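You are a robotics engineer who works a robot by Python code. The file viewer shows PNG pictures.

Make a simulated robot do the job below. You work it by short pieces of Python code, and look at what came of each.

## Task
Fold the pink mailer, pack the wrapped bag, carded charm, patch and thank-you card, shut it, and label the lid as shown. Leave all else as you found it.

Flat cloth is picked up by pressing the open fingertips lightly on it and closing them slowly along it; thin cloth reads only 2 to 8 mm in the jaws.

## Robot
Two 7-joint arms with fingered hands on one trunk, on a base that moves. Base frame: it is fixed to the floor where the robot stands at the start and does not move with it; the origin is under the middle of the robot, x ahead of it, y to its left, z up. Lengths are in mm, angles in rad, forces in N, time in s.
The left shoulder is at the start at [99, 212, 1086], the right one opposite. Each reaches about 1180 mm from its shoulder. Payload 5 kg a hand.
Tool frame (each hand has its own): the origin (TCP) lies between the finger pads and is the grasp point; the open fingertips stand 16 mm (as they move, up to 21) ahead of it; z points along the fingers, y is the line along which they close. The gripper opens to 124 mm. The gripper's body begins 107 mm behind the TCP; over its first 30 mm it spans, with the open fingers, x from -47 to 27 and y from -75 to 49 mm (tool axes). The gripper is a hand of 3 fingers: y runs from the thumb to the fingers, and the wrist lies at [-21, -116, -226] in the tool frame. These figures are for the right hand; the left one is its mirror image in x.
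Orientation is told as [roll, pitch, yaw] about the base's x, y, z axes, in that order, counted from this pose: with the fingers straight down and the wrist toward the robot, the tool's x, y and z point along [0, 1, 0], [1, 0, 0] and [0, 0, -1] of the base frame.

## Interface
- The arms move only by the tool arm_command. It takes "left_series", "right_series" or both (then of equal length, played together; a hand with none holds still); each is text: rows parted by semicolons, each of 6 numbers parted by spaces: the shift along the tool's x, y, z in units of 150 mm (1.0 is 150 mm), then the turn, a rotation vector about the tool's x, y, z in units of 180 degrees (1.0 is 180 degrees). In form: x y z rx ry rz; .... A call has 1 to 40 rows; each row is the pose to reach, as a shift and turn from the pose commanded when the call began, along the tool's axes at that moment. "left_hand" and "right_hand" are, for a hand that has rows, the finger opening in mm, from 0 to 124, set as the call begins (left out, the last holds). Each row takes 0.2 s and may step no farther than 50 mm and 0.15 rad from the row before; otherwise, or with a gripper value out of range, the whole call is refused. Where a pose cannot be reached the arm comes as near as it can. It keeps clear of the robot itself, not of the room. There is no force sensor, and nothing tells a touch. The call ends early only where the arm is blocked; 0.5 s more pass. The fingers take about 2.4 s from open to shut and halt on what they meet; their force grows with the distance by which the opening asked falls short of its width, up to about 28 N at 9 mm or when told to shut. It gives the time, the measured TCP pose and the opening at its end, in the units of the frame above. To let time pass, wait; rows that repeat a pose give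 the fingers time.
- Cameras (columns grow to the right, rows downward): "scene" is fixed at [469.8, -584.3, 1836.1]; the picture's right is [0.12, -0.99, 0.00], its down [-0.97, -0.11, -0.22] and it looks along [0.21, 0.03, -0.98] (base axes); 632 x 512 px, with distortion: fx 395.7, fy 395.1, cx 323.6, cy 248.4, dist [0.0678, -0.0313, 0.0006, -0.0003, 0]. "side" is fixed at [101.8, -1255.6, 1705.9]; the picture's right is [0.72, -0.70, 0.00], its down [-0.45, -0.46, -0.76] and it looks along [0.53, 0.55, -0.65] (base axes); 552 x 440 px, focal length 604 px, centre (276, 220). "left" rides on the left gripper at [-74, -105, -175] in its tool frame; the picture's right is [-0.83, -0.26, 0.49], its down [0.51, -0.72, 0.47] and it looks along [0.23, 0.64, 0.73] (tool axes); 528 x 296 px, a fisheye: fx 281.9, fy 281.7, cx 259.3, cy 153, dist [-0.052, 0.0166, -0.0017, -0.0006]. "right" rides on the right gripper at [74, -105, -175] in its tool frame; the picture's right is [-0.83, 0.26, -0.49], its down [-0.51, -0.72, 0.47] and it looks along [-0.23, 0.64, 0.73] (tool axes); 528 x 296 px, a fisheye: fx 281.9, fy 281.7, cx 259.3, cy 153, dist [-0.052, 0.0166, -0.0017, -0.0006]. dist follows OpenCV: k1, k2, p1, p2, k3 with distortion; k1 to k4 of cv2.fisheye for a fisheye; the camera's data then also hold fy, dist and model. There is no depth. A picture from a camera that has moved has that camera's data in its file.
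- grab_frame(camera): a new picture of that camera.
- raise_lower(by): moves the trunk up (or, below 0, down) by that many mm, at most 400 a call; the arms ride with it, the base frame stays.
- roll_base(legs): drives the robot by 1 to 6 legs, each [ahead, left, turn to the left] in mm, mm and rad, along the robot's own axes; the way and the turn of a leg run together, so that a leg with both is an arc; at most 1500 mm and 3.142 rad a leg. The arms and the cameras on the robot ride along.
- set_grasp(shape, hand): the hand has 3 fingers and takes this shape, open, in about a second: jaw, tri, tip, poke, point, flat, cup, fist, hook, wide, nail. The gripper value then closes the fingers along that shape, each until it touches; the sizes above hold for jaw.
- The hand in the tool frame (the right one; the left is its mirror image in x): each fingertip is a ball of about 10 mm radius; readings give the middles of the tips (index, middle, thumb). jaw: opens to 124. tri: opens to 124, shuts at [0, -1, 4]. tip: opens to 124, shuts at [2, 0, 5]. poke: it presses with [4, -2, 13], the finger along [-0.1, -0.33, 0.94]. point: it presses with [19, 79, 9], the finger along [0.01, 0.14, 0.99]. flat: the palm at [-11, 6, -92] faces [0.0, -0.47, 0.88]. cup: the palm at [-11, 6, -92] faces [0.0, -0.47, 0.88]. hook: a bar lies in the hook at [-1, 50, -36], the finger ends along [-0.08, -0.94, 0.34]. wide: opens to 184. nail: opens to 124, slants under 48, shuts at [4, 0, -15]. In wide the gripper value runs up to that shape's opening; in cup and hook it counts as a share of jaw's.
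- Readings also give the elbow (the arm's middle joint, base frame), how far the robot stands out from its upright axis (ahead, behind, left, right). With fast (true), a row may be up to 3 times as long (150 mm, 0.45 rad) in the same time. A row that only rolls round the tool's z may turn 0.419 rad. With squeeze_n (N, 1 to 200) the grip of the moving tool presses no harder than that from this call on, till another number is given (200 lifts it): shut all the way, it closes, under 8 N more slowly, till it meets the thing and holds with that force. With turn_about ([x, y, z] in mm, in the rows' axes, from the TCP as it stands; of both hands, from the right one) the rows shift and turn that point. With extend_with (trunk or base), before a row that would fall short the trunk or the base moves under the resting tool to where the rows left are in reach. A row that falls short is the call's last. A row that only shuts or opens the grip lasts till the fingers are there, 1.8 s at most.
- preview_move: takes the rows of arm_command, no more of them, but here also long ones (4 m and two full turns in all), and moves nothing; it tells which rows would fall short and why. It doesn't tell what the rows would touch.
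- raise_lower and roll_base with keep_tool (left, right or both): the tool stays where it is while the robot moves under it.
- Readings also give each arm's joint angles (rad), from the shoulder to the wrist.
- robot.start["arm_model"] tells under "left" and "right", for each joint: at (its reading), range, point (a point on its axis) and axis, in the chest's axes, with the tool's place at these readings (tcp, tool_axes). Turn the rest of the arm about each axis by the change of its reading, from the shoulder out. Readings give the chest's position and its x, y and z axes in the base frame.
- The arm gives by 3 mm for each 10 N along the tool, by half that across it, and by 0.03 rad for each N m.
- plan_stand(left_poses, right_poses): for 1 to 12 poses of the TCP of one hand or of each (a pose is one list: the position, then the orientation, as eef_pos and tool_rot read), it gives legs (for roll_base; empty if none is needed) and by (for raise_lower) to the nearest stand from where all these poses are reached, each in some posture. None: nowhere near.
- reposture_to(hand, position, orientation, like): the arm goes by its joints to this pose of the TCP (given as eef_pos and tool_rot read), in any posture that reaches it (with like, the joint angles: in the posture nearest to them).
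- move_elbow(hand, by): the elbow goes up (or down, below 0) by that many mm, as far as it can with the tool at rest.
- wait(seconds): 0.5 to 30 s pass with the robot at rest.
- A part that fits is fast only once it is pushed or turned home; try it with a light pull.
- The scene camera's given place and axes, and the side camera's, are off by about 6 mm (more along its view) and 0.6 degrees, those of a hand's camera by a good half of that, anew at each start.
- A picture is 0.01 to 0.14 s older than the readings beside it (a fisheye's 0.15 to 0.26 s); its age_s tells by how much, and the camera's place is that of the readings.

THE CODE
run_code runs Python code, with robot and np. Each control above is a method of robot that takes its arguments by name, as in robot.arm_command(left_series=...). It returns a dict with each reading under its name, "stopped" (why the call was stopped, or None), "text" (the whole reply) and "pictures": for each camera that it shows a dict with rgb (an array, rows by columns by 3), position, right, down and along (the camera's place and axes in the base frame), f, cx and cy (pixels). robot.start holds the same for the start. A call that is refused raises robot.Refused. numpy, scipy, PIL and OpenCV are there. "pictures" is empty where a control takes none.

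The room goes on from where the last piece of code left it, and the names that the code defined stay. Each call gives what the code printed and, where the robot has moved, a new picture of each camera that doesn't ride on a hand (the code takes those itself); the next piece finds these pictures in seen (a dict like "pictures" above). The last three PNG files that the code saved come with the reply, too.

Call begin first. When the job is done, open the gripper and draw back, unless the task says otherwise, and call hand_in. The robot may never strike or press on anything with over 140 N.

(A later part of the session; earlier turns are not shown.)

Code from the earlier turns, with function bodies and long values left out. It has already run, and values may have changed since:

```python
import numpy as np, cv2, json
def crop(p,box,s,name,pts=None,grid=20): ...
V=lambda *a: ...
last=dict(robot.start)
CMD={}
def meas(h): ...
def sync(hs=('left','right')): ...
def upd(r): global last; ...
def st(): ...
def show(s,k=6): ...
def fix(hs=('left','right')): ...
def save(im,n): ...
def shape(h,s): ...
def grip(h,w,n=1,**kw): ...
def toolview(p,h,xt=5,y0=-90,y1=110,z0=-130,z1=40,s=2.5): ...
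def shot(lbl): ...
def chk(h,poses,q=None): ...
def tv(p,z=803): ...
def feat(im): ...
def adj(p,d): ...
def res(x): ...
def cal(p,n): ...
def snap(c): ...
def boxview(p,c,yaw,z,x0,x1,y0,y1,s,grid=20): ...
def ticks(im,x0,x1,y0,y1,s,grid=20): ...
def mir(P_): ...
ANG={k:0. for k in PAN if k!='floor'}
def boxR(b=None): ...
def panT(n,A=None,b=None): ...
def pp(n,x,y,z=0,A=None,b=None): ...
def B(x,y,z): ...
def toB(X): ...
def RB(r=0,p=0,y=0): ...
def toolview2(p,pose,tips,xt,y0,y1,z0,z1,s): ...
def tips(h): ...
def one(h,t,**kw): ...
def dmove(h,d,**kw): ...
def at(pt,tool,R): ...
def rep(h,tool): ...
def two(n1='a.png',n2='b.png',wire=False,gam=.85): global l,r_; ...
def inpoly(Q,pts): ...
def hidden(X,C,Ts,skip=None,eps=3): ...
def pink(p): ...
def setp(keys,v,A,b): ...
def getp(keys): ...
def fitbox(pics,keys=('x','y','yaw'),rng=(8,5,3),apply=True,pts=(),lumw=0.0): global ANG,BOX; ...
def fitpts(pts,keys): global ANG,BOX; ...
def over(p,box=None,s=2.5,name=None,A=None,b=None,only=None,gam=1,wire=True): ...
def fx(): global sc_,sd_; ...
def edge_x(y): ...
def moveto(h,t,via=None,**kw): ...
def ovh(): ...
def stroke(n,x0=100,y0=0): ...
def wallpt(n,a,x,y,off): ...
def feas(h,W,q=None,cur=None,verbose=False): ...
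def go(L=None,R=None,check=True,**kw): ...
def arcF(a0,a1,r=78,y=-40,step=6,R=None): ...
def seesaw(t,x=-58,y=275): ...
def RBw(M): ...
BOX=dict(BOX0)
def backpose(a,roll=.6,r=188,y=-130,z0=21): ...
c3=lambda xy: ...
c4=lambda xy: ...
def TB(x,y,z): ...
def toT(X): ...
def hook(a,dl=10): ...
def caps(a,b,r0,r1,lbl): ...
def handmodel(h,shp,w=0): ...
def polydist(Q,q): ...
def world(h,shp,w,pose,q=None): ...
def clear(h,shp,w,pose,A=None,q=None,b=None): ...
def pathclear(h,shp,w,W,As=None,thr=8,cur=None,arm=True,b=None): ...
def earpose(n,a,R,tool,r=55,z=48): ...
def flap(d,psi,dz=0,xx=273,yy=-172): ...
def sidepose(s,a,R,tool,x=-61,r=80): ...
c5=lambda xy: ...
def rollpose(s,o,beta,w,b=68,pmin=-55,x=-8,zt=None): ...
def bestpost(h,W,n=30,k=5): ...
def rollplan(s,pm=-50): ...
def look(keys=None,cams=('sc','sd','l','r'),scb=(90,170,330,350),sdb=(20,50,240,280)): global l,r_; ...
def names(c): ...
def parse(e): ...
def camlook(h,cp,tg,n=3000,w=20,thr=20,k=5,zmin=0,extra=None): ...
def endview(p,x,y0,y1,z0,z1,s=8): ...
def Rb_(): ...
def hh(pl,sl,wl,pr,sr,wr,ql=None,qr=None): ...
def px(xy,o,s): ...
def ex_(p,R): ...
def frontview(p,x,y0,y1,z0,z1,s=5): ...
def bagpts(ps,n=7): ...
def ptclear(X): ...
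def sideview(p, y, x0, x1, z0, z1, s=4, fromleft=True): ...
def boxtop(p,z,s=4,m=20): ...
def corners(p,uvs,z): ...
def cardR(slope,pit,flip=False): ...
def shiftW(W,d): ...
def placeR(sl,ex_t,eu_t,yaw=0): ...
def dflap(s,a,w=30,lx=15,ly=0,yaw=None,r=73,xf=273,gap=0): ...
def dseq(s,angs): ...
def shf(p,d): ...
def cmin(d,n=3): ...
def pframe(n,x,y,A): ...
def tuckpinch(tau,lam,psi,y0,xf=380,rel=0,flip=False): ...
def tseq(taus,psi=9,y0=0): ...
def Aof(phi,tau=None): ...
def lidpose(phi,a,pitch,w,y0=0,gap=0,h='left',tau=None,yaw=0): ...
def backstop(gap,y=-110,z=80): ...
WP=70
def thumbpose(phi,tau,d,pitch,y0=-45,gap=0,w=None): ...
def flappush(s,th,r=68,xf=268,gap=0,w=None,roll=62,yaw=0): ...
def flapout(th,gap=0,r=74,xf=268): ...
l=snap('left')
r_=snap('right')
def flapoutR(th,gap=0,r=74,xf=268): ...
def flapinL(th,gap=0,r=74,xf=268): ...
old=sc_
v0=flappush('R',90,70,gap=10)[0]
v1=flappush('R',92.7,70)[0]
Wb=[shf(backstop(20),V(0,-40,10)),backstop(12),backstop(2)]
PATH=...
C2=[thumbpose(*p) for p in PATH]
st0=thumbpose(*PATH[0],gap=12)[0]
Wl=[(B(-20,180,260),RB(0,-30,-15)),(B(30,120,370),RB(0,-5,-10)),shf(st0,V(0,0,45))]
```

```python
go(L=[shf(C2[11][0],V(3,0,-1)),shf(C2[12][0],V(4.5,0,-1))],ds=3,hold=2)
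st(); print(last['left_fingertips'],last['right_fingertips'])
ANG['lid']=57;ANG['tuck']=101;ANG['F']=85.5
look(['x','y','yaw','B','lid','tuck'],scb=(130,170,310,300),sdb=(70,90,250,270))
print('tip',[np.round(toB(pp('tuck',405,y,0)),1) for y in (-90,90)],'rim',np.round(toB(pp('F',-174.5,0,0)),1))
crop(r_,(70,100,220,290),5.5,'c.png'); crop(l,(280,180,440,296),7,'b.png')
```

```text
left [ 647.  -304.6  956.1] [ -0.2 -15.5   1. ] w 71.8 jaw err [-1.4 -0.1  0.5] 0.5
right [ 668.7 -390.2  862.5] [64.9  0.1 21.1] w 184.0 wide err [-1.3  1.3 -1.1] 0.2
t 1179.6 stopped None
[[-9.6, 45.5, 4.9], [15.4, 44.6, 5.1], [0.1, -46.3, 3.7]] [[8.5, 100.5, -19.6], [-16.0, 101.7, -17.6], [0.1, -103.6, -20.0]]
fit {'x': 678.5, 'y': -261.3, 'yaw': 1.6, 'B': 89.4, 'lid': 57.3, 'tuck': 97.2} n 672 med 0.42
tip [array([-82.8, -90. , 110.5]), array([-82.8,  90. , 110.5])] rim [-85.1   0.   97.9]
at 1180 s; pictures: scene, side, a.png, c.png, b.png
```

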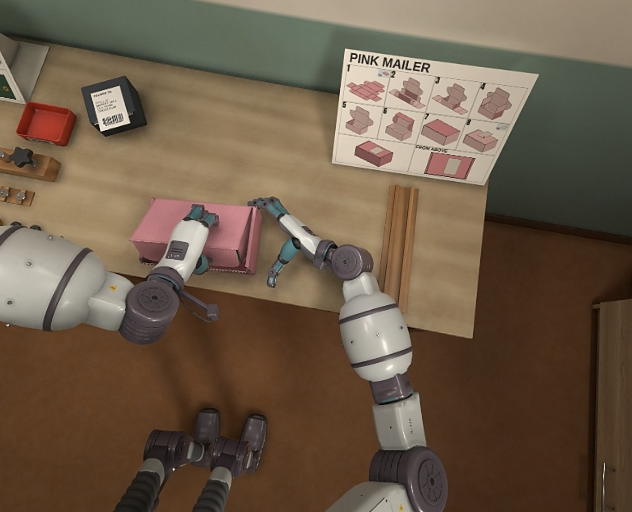

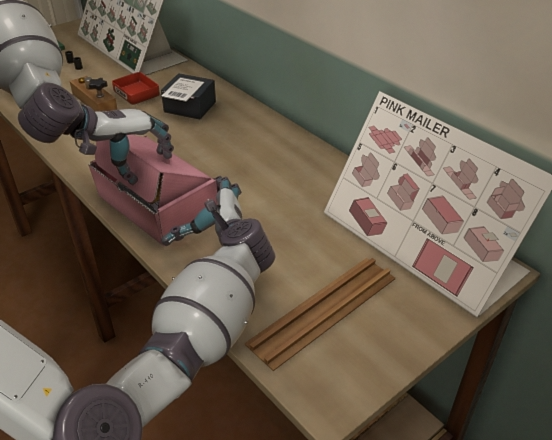

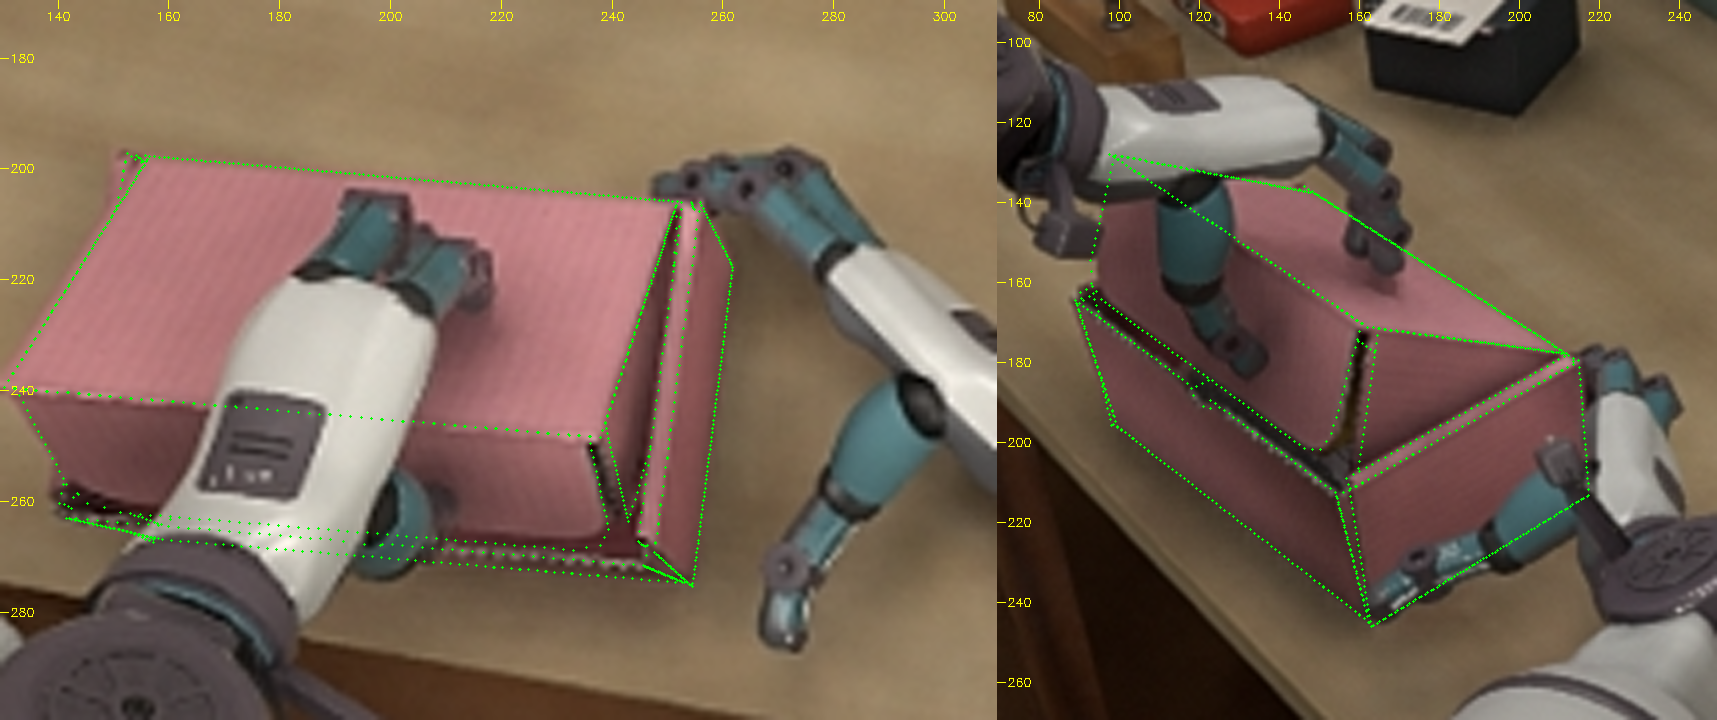

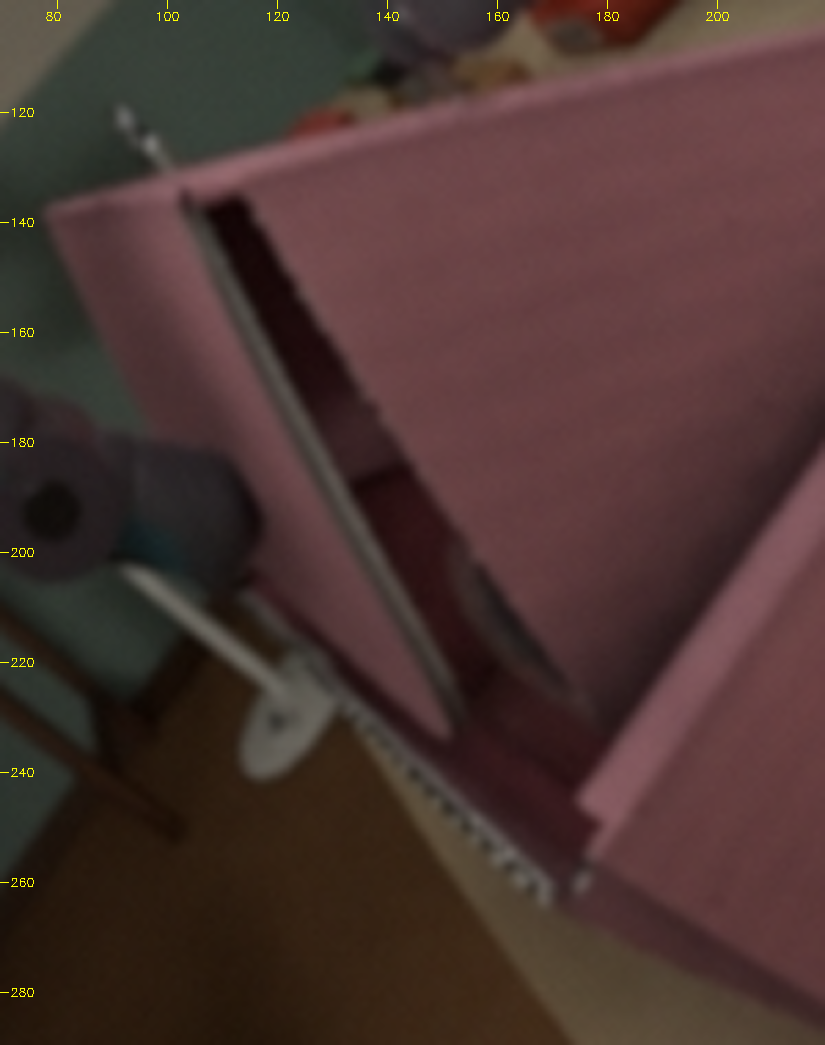

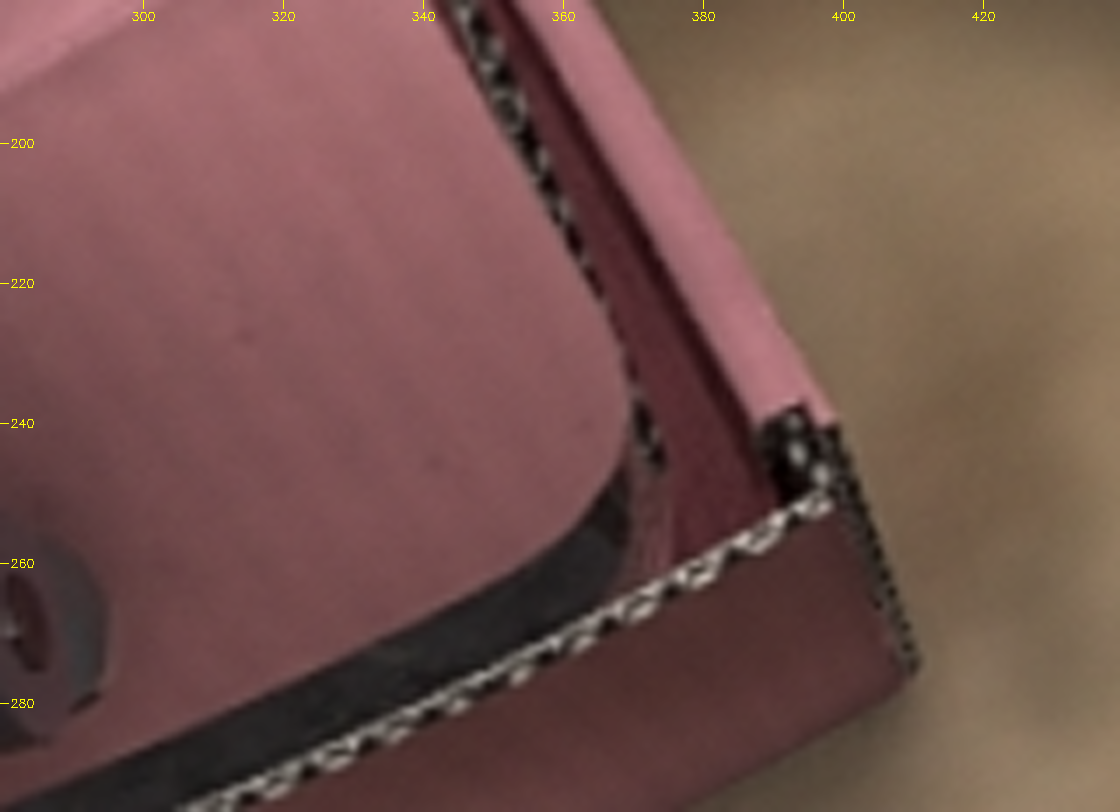

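```python
go(L=[shf(C2[13][0],V(4.5,0,-1)),shf(C2[14][0],V(3.5,0,-1))],ds=3,hold=2)
st(); print(last['left_fingertips'],last['right_fingertips'])
ANG['lid']=65;ANG['tuck']=99
look(['x','y','yaw','B','lid','tuck'],scb=(130,170,310,300),sdb=(70,90,250,270))
print('tip',[np.round(toB(pp('tuck',405,y,0)),1) for y in (-90,90)],'rim',np.round(toB(pp('F',-174.5,0,0)),1),np.round([toB(t) for t in tips('left')],1))
crop(r_,(70,100,220,290),5.5,'c.png'); crop(l,(240,140,440,296),6,'b.png')
```

```text
left [ 642.2 -303.4  937.9] [ -0.1 -19.9   1. ] w 68.9 jaw err [0.2 1.2 0.2] 0.1
right [ 669.  -390.5  862.4] [65.   0.2 21. ] w 184.0 wide err [-1.   1.  -1.2] 0.2
t 1182.1 stopped None
[[-9.6, 45.5, 4.9], [15.4, 44.6, 5.1], [0.5, -45.7, 3.4]] [[8.7, 100.9, -19.0], [-16.0, 101.7, -17.6], [0.1, -103.6, -20.0]]
fit {'x': 678.8, 'y': -260.7, 'yaw': 1.1, 'B': 88.9, 'lid': 65.8, 'tuck': 98.1} n 584 med 0.3
tip [array([-80.9, -90. ,  87.6]), array([-80.9,  90. ,  87.6])] rim [-85.1  -0.   97.9] [[  7.  -51.6 149. ]
 [  6.3 -26.6 148.5]
 [-79.2 -41.4 119.4]]
at 1182 s; pictures: scene, side, a.png, c.png, b.png
```

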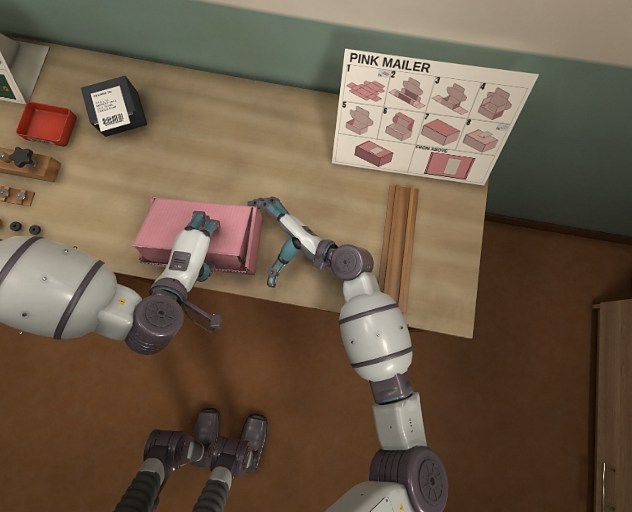

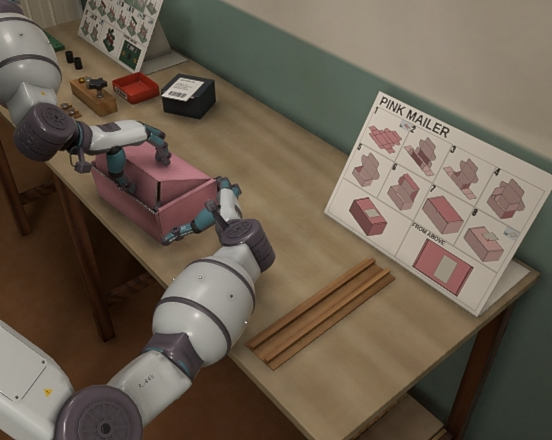

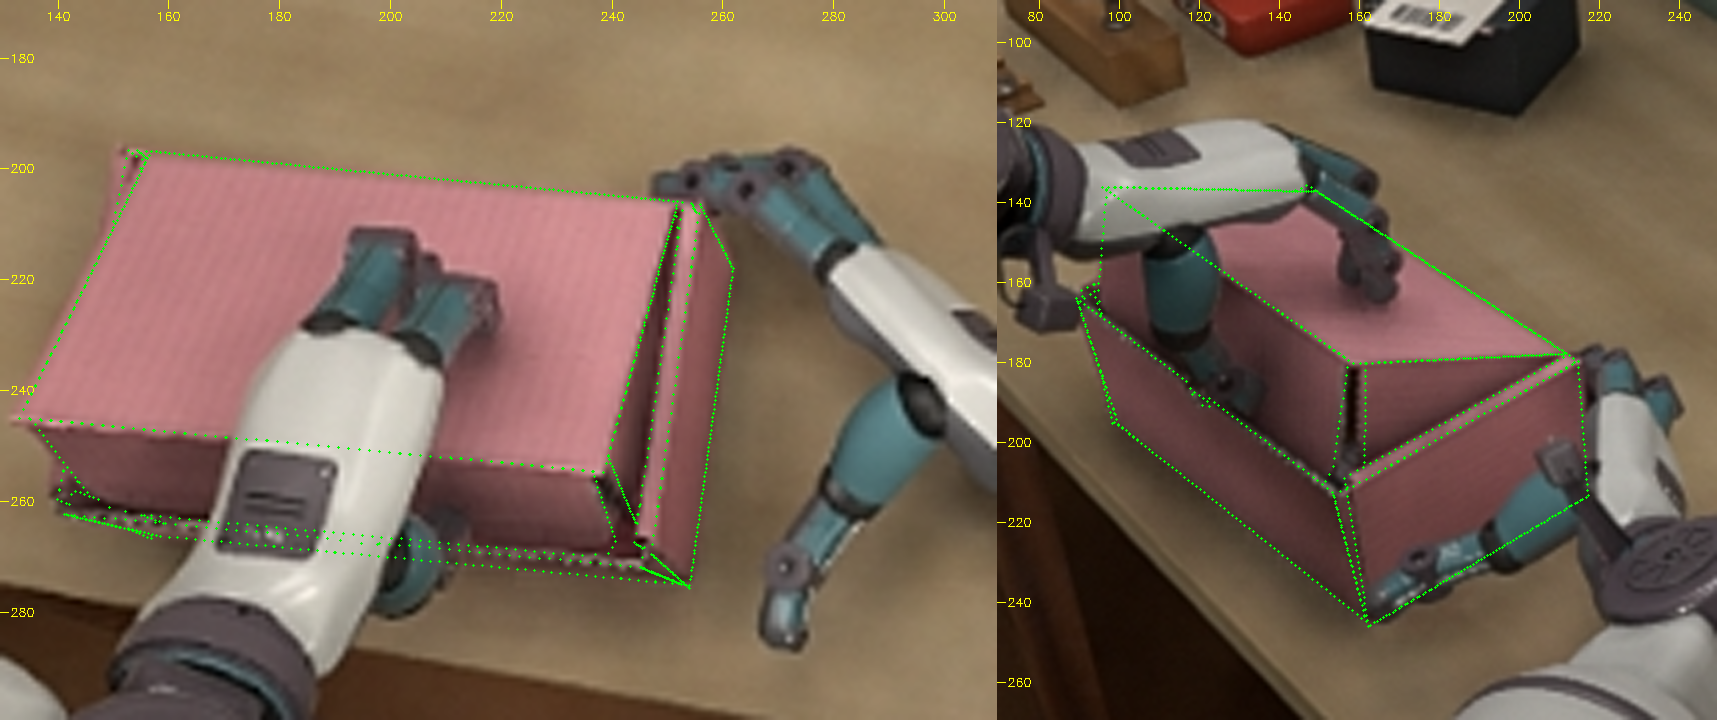

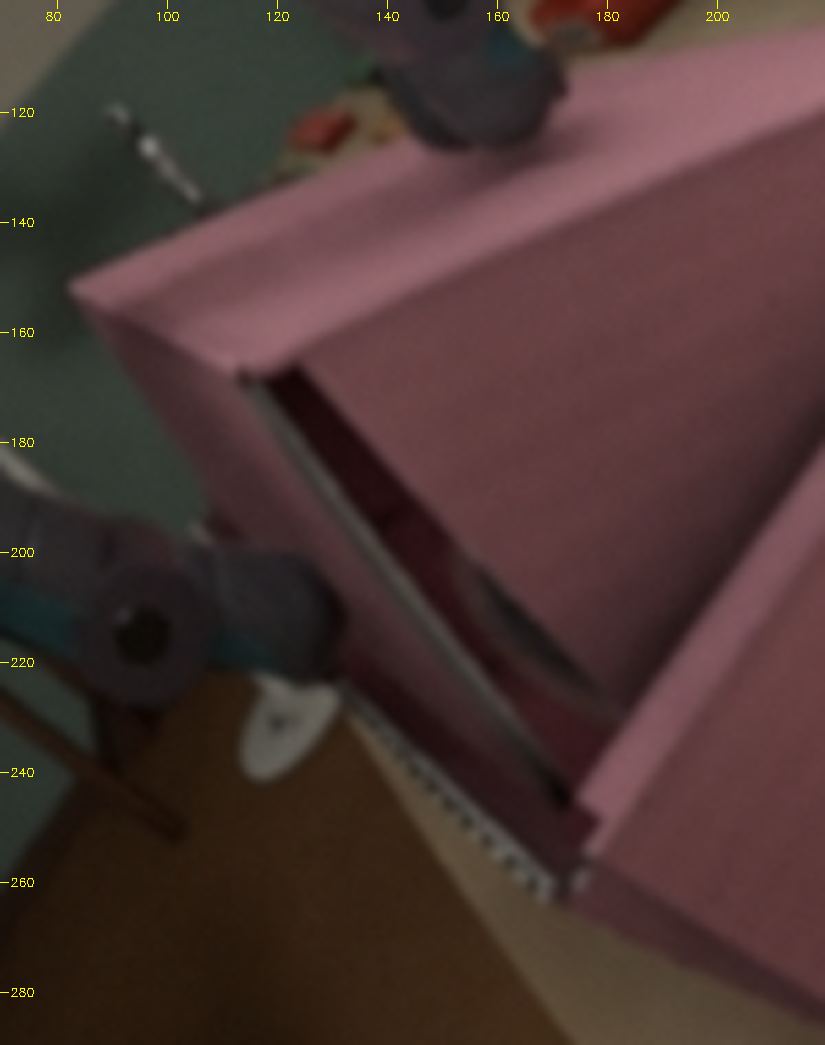

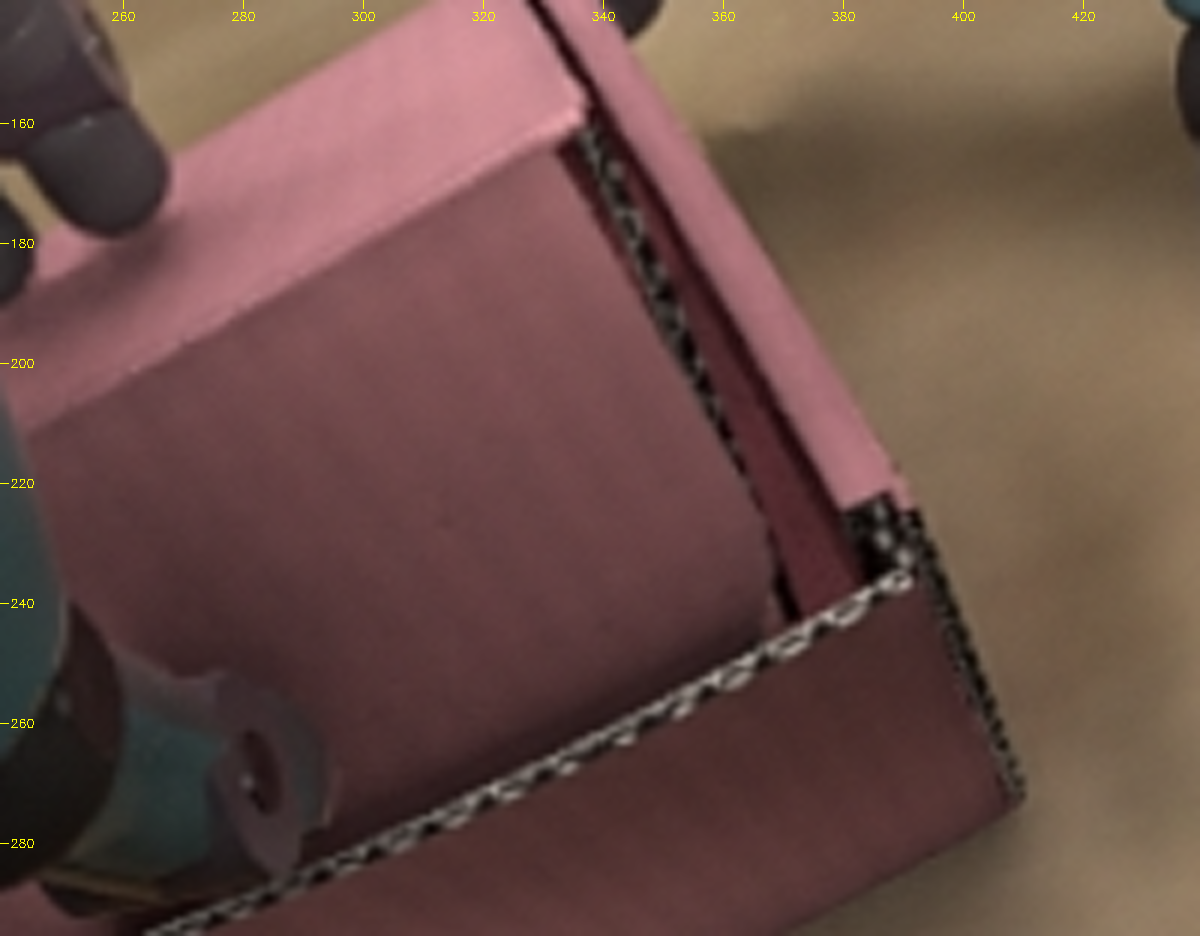

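```python
BOX['c'][:2]=(678.6,-259.8);BOX['yaw']=1.2;ANG['B']=89.5
C3=[lidpose(ph,a,pt,WP,y0=-40) for ph,a,pt in ((24.5,64,-18),(23,64,-15),(22,63,-9),(20,63,-3),(16,62,3),(12,62,6),(8,61,8))]
for c in C3: 
    c[1]['tuck']=95
    print(np.round(toB(c[0][0]),1),cmin({k:v for k,v in clear('left','jaw',WP,c[0],c[1]).items() if k[1]!='lid'},3))
print(np.round(toB(CMD['left'][0]),1))
go(L=[c[0] for c in C3],ds=3,da=0.05,hold=2)
st(); print(last['left_fingertips'],last['right_fingertips'])
ANG['lid']=82.5;ANG['tuck']=90
look(['x','y','yaw','B','F','lid'],scb=(130,170,310,300),sdb=(70,90,250,270))
print(np.round([toB(t) for t in tips('left')],1))
```

```text
[-40.9 -44.  134.9] [('thumbtip', 'tuck', -4.0), ('thumbtip', 'F', 8.4), ('thumb2', 'tuck', 10.3)]
[-42.5 -44.  135.2] [('thumbtip', 'tuck', 0.0), ('thumbtip', 'F', 10.8), ('thumb2', 'tuck', 13.4)]
[-44.7 -44.  139. ] [('thumbtip', 'tuck', 6.4), ('thumb2', 'tuck', 18.1), ('thumbtip', 'F', 19.3)]
[-46.2 -44.  140.9] [('thumbtip', 'tuck', 11.0), ('thumb2', 'tuck', 20.6), ('thumbtip', 'F', 26.2)]
[-49.4 -44.  140.3] [('thumbtip', 'tuck', 15.5), ('thumb2', 'tuck', 23.9), ('thumbtip', 'F', 30.8)]
[-51.2 -44.  136.7] [('thumbtip', 'tuck', 16.6), ('thumb2', 'tuck', 27.9), ('thumbtip', 'F', 30.1)]
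[-53.7 -44.  132.4] [('thumbtip', 'tuck', 20.2), ('thumbtip', 'F', 28.3), ('thumb2', 'tuck', 33.4)]
[-37.5 -44.  137.9]
left [ 625.9 -305.6  933.3] [-0.3  7.7  1. ] w 70.2 jaw err [ 0.  -0.7  1.1] 0.4
right [ 668.7 -390.3  862.4] [65.   0.1 21. ] w 184.0 wide err [-1.3  1.2 -1.2] 0.1
t 1186.3 stopped None
[[-9.6, 45.5, 4.9], [15.9, 44.0, 4.7], [0.1, -45.9, 4.3]] [[8.2, 100.7, -19.0], [-16.0, 101.7, -17.6], [0.1, -103.6, -20.0]]
fit {'x': 676.5, 'y': -259.6, 'yaw': 0.9, 'B': 89.8, 'F': 84.1, 'lid': 82.0} n 645 med 0.48
[[ -6.8 -54.8 122.6]
 [ -8.3 -29.3 122.9]
 [-97.3 -45.3 135.4]]
at 1186 s; pictures: scene, side, a.png, b.png, c.png
```

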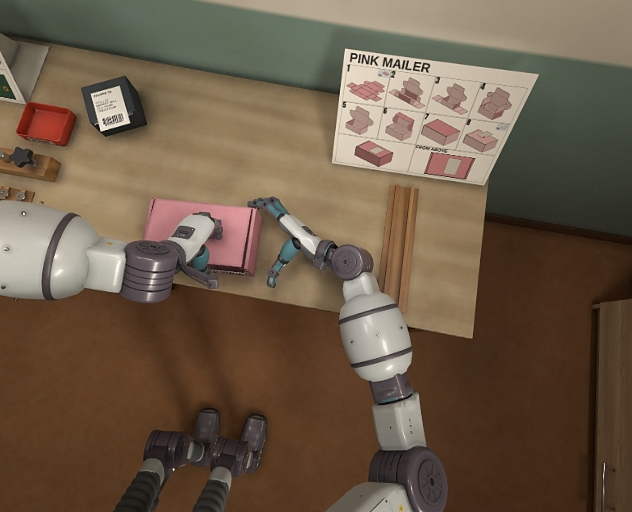

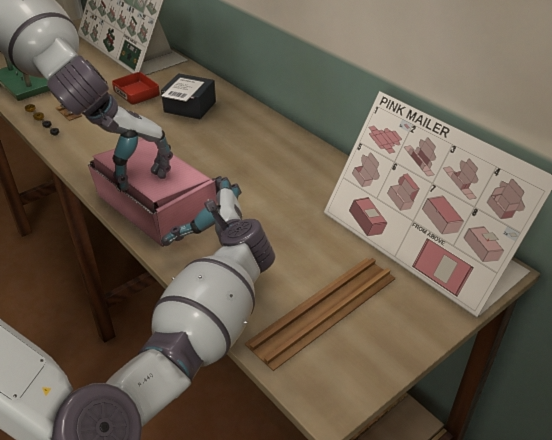

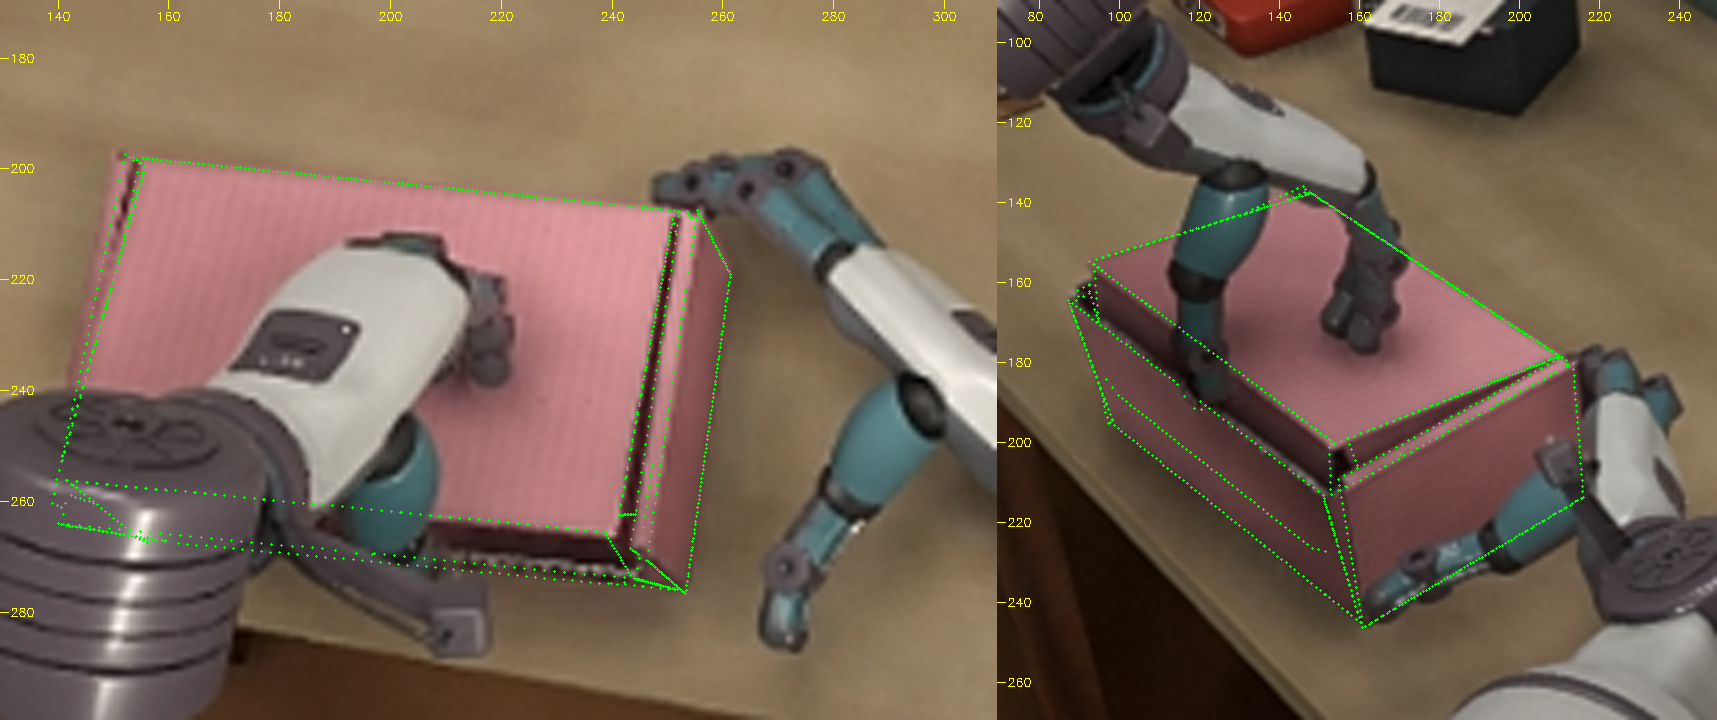

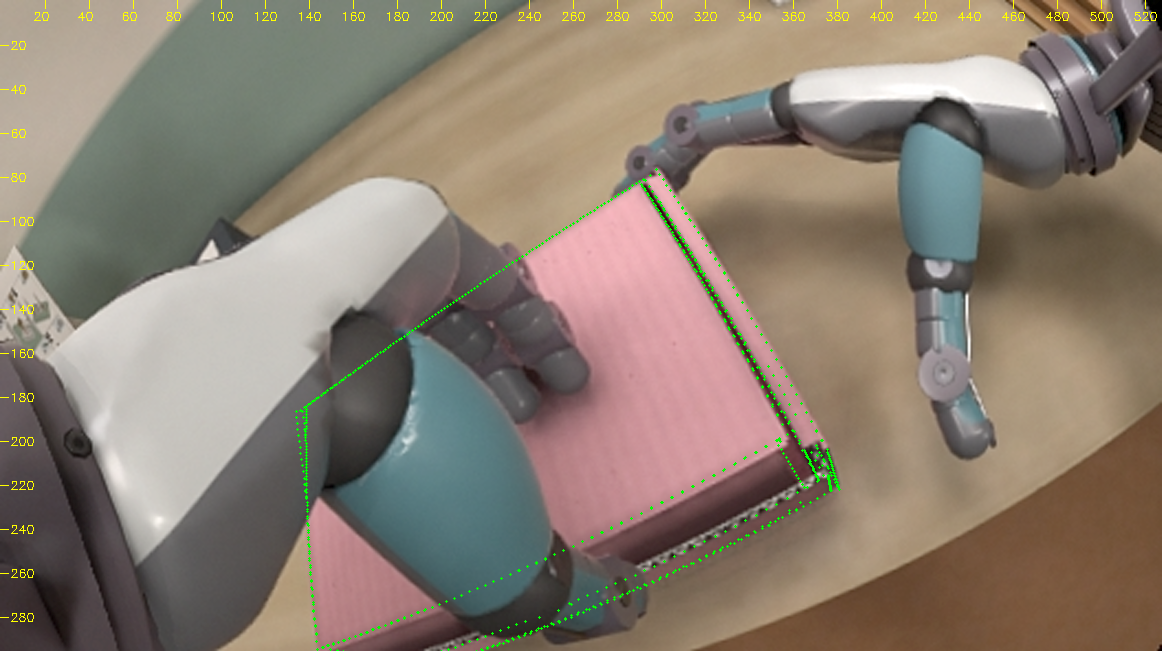

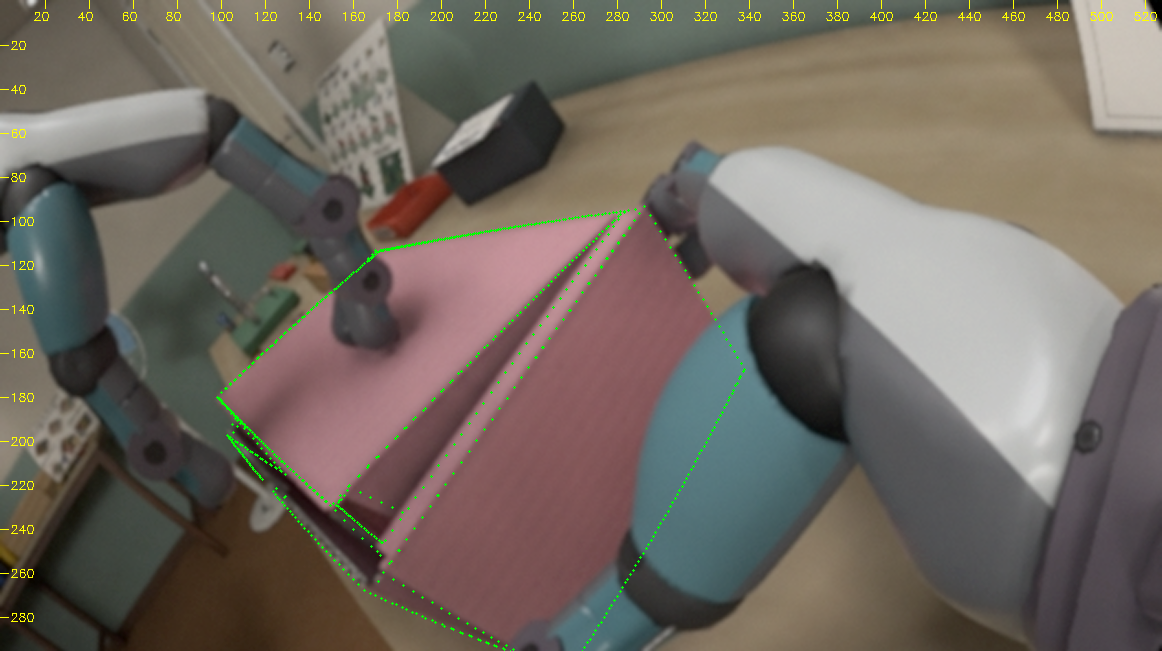

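```python
for ph in (4,1,-1,-2.5):
    go(L=[lidpose(ph,61,10,WP,y0=-40)[0]],ds=2.5,hold=2)
    print(ph,np.round(meas('left')[0]-CMD['left'][0],1),np.round([toB(t) for t in tips('left')][:2],1).tolist(),last['chest position'])
ANG['lid']=91;ANG['tuck']=88
look(['x','y','yaw','B','F','lid'],scb=(130,170,310,300),sdb=(70,90,250,270))
```

```text
4 [1.1 0.7 1.1] [[-10.1, -53.1, 116.4], [-12.0, -29.1, 116.4]] [47.1, -243.6, 1297.1]
1 [-0.9  0.7 -0. ] [[-14.4, -52.4, 110.4], [-14.3, -28.3, 110.4]] [47.0, -243.7, 1297.1]
-1 [0.1 0.4 1.8] [[-12.6, -53.2, 109.2], [-13.7, -28.6, 109.1]] [49.2, -243.3, 1295.7]
-2.5 [1.5 0.6 0.4] [[-12.1, -52.3, 105.7], [-12.5, -28.4, 105.3]] [49.2, -243.1, 1295.7]
fit {'x': 676.2, 'y': -259.1, 'yaw': 0.8, 'B': 89.3, 'F': 84.0, 'lid': 89.1} n 594 med 0.51
at 1191 s; pictures: scene, side, a.png, b.png, c.png
```

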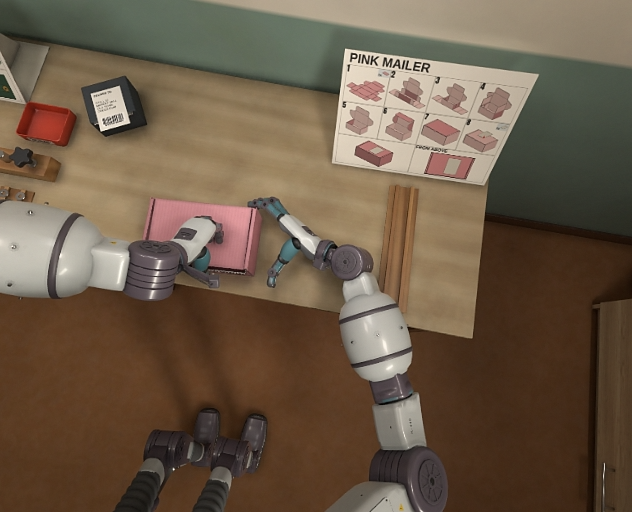

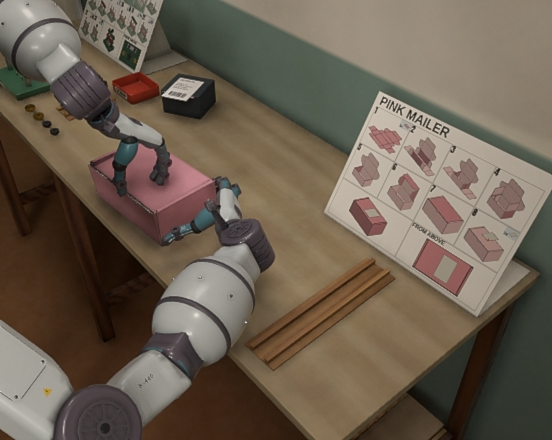

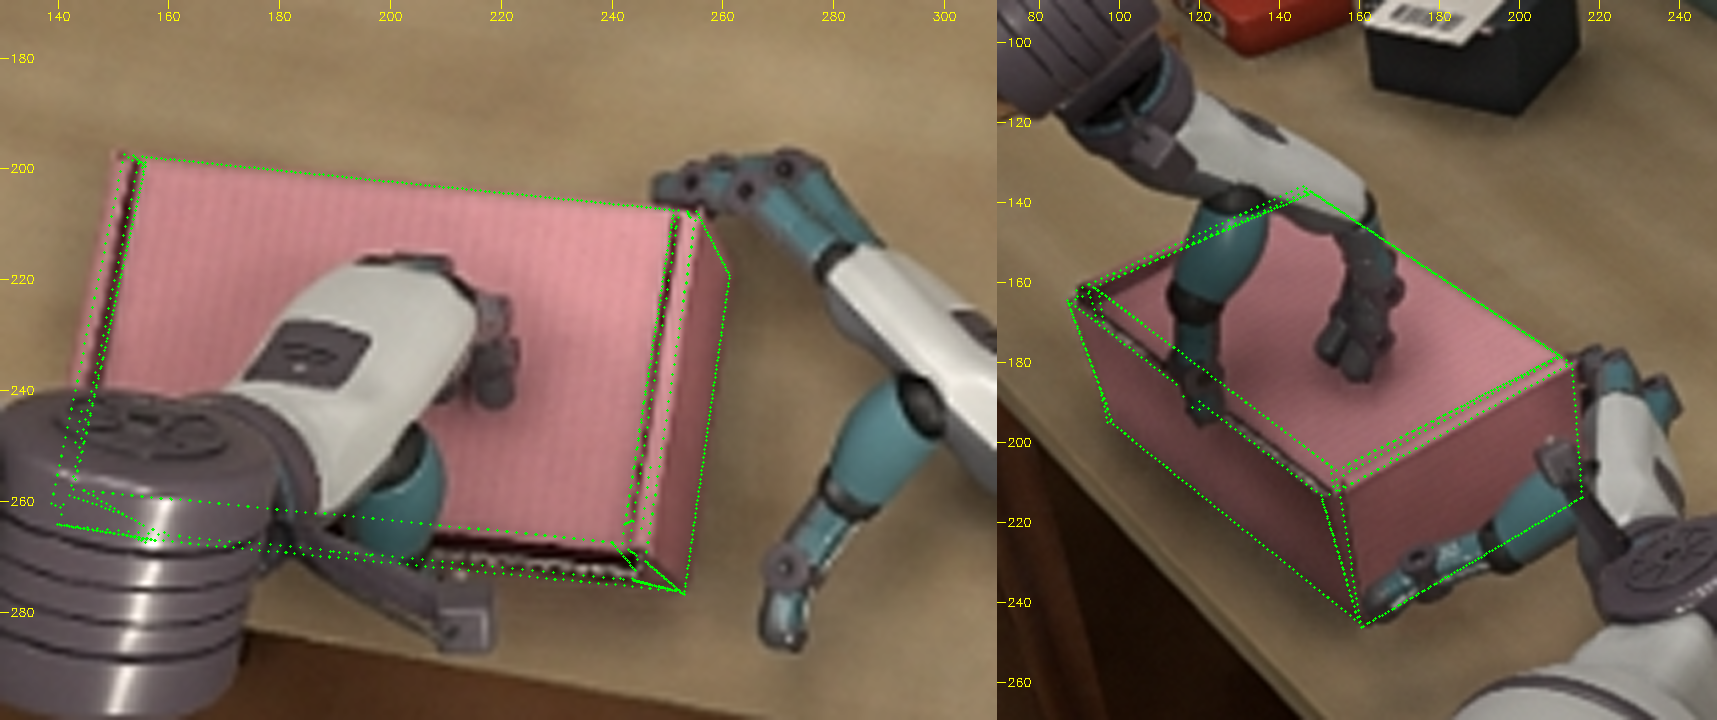

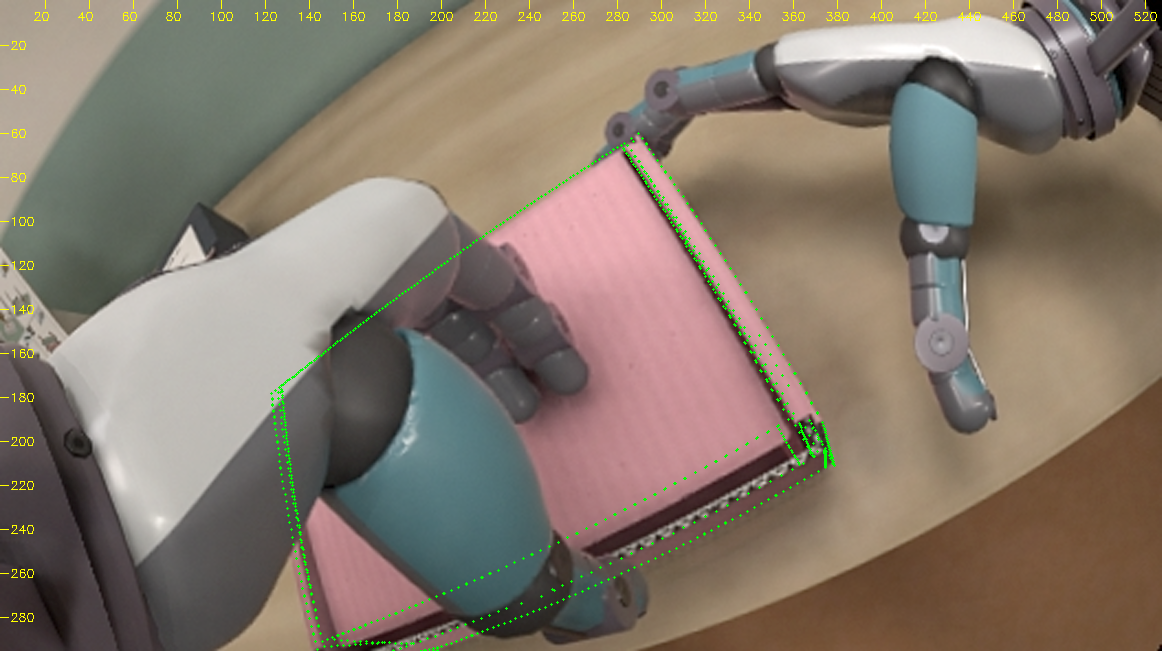

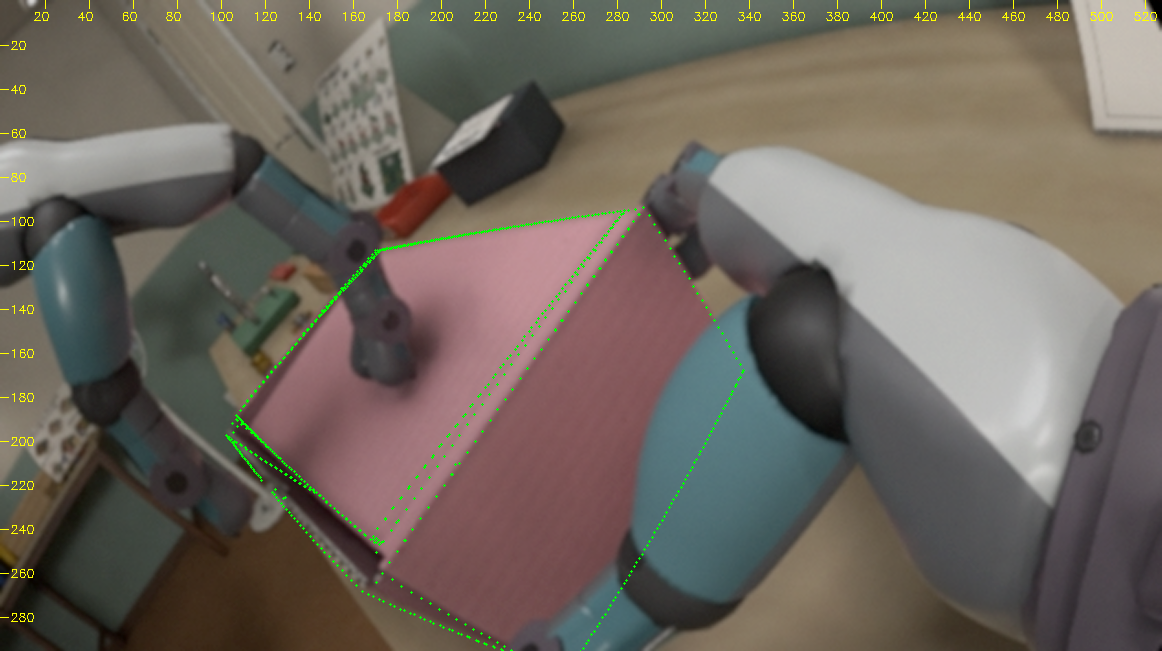

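```python
c=CMD['left']
go(L=[shf(c,V(0,0,15))],ds=3,hold=1)
go(L=[shf(c,V(0,0,90)),(V(620,-60,1060),RB(0,-10,-40))])
go(R=[backstop(15),shf(backstop(20),V(0,-50,10))],ds=10)
upd(robot.wait(seconds=3))
ANG['lid']=89
look(['x','y','yaw','B','F','lid'],scb=(130,170,310,300),sdb=(70,90,250,270))
crop(sd_,(80,120,230,255),8,'b.png'); crop(r_,(60,70,340,290),4.5,'c.png')
```

```text
fit {'x': 676.8, 'y': -259.1, 'yaw': 0.8, 'B': 89.4, 'F': 84.0, 'lid': 88.4} n 894 med 0.49
at 1200 s; pictures: scene, side, a.png, b.png, c.png
```

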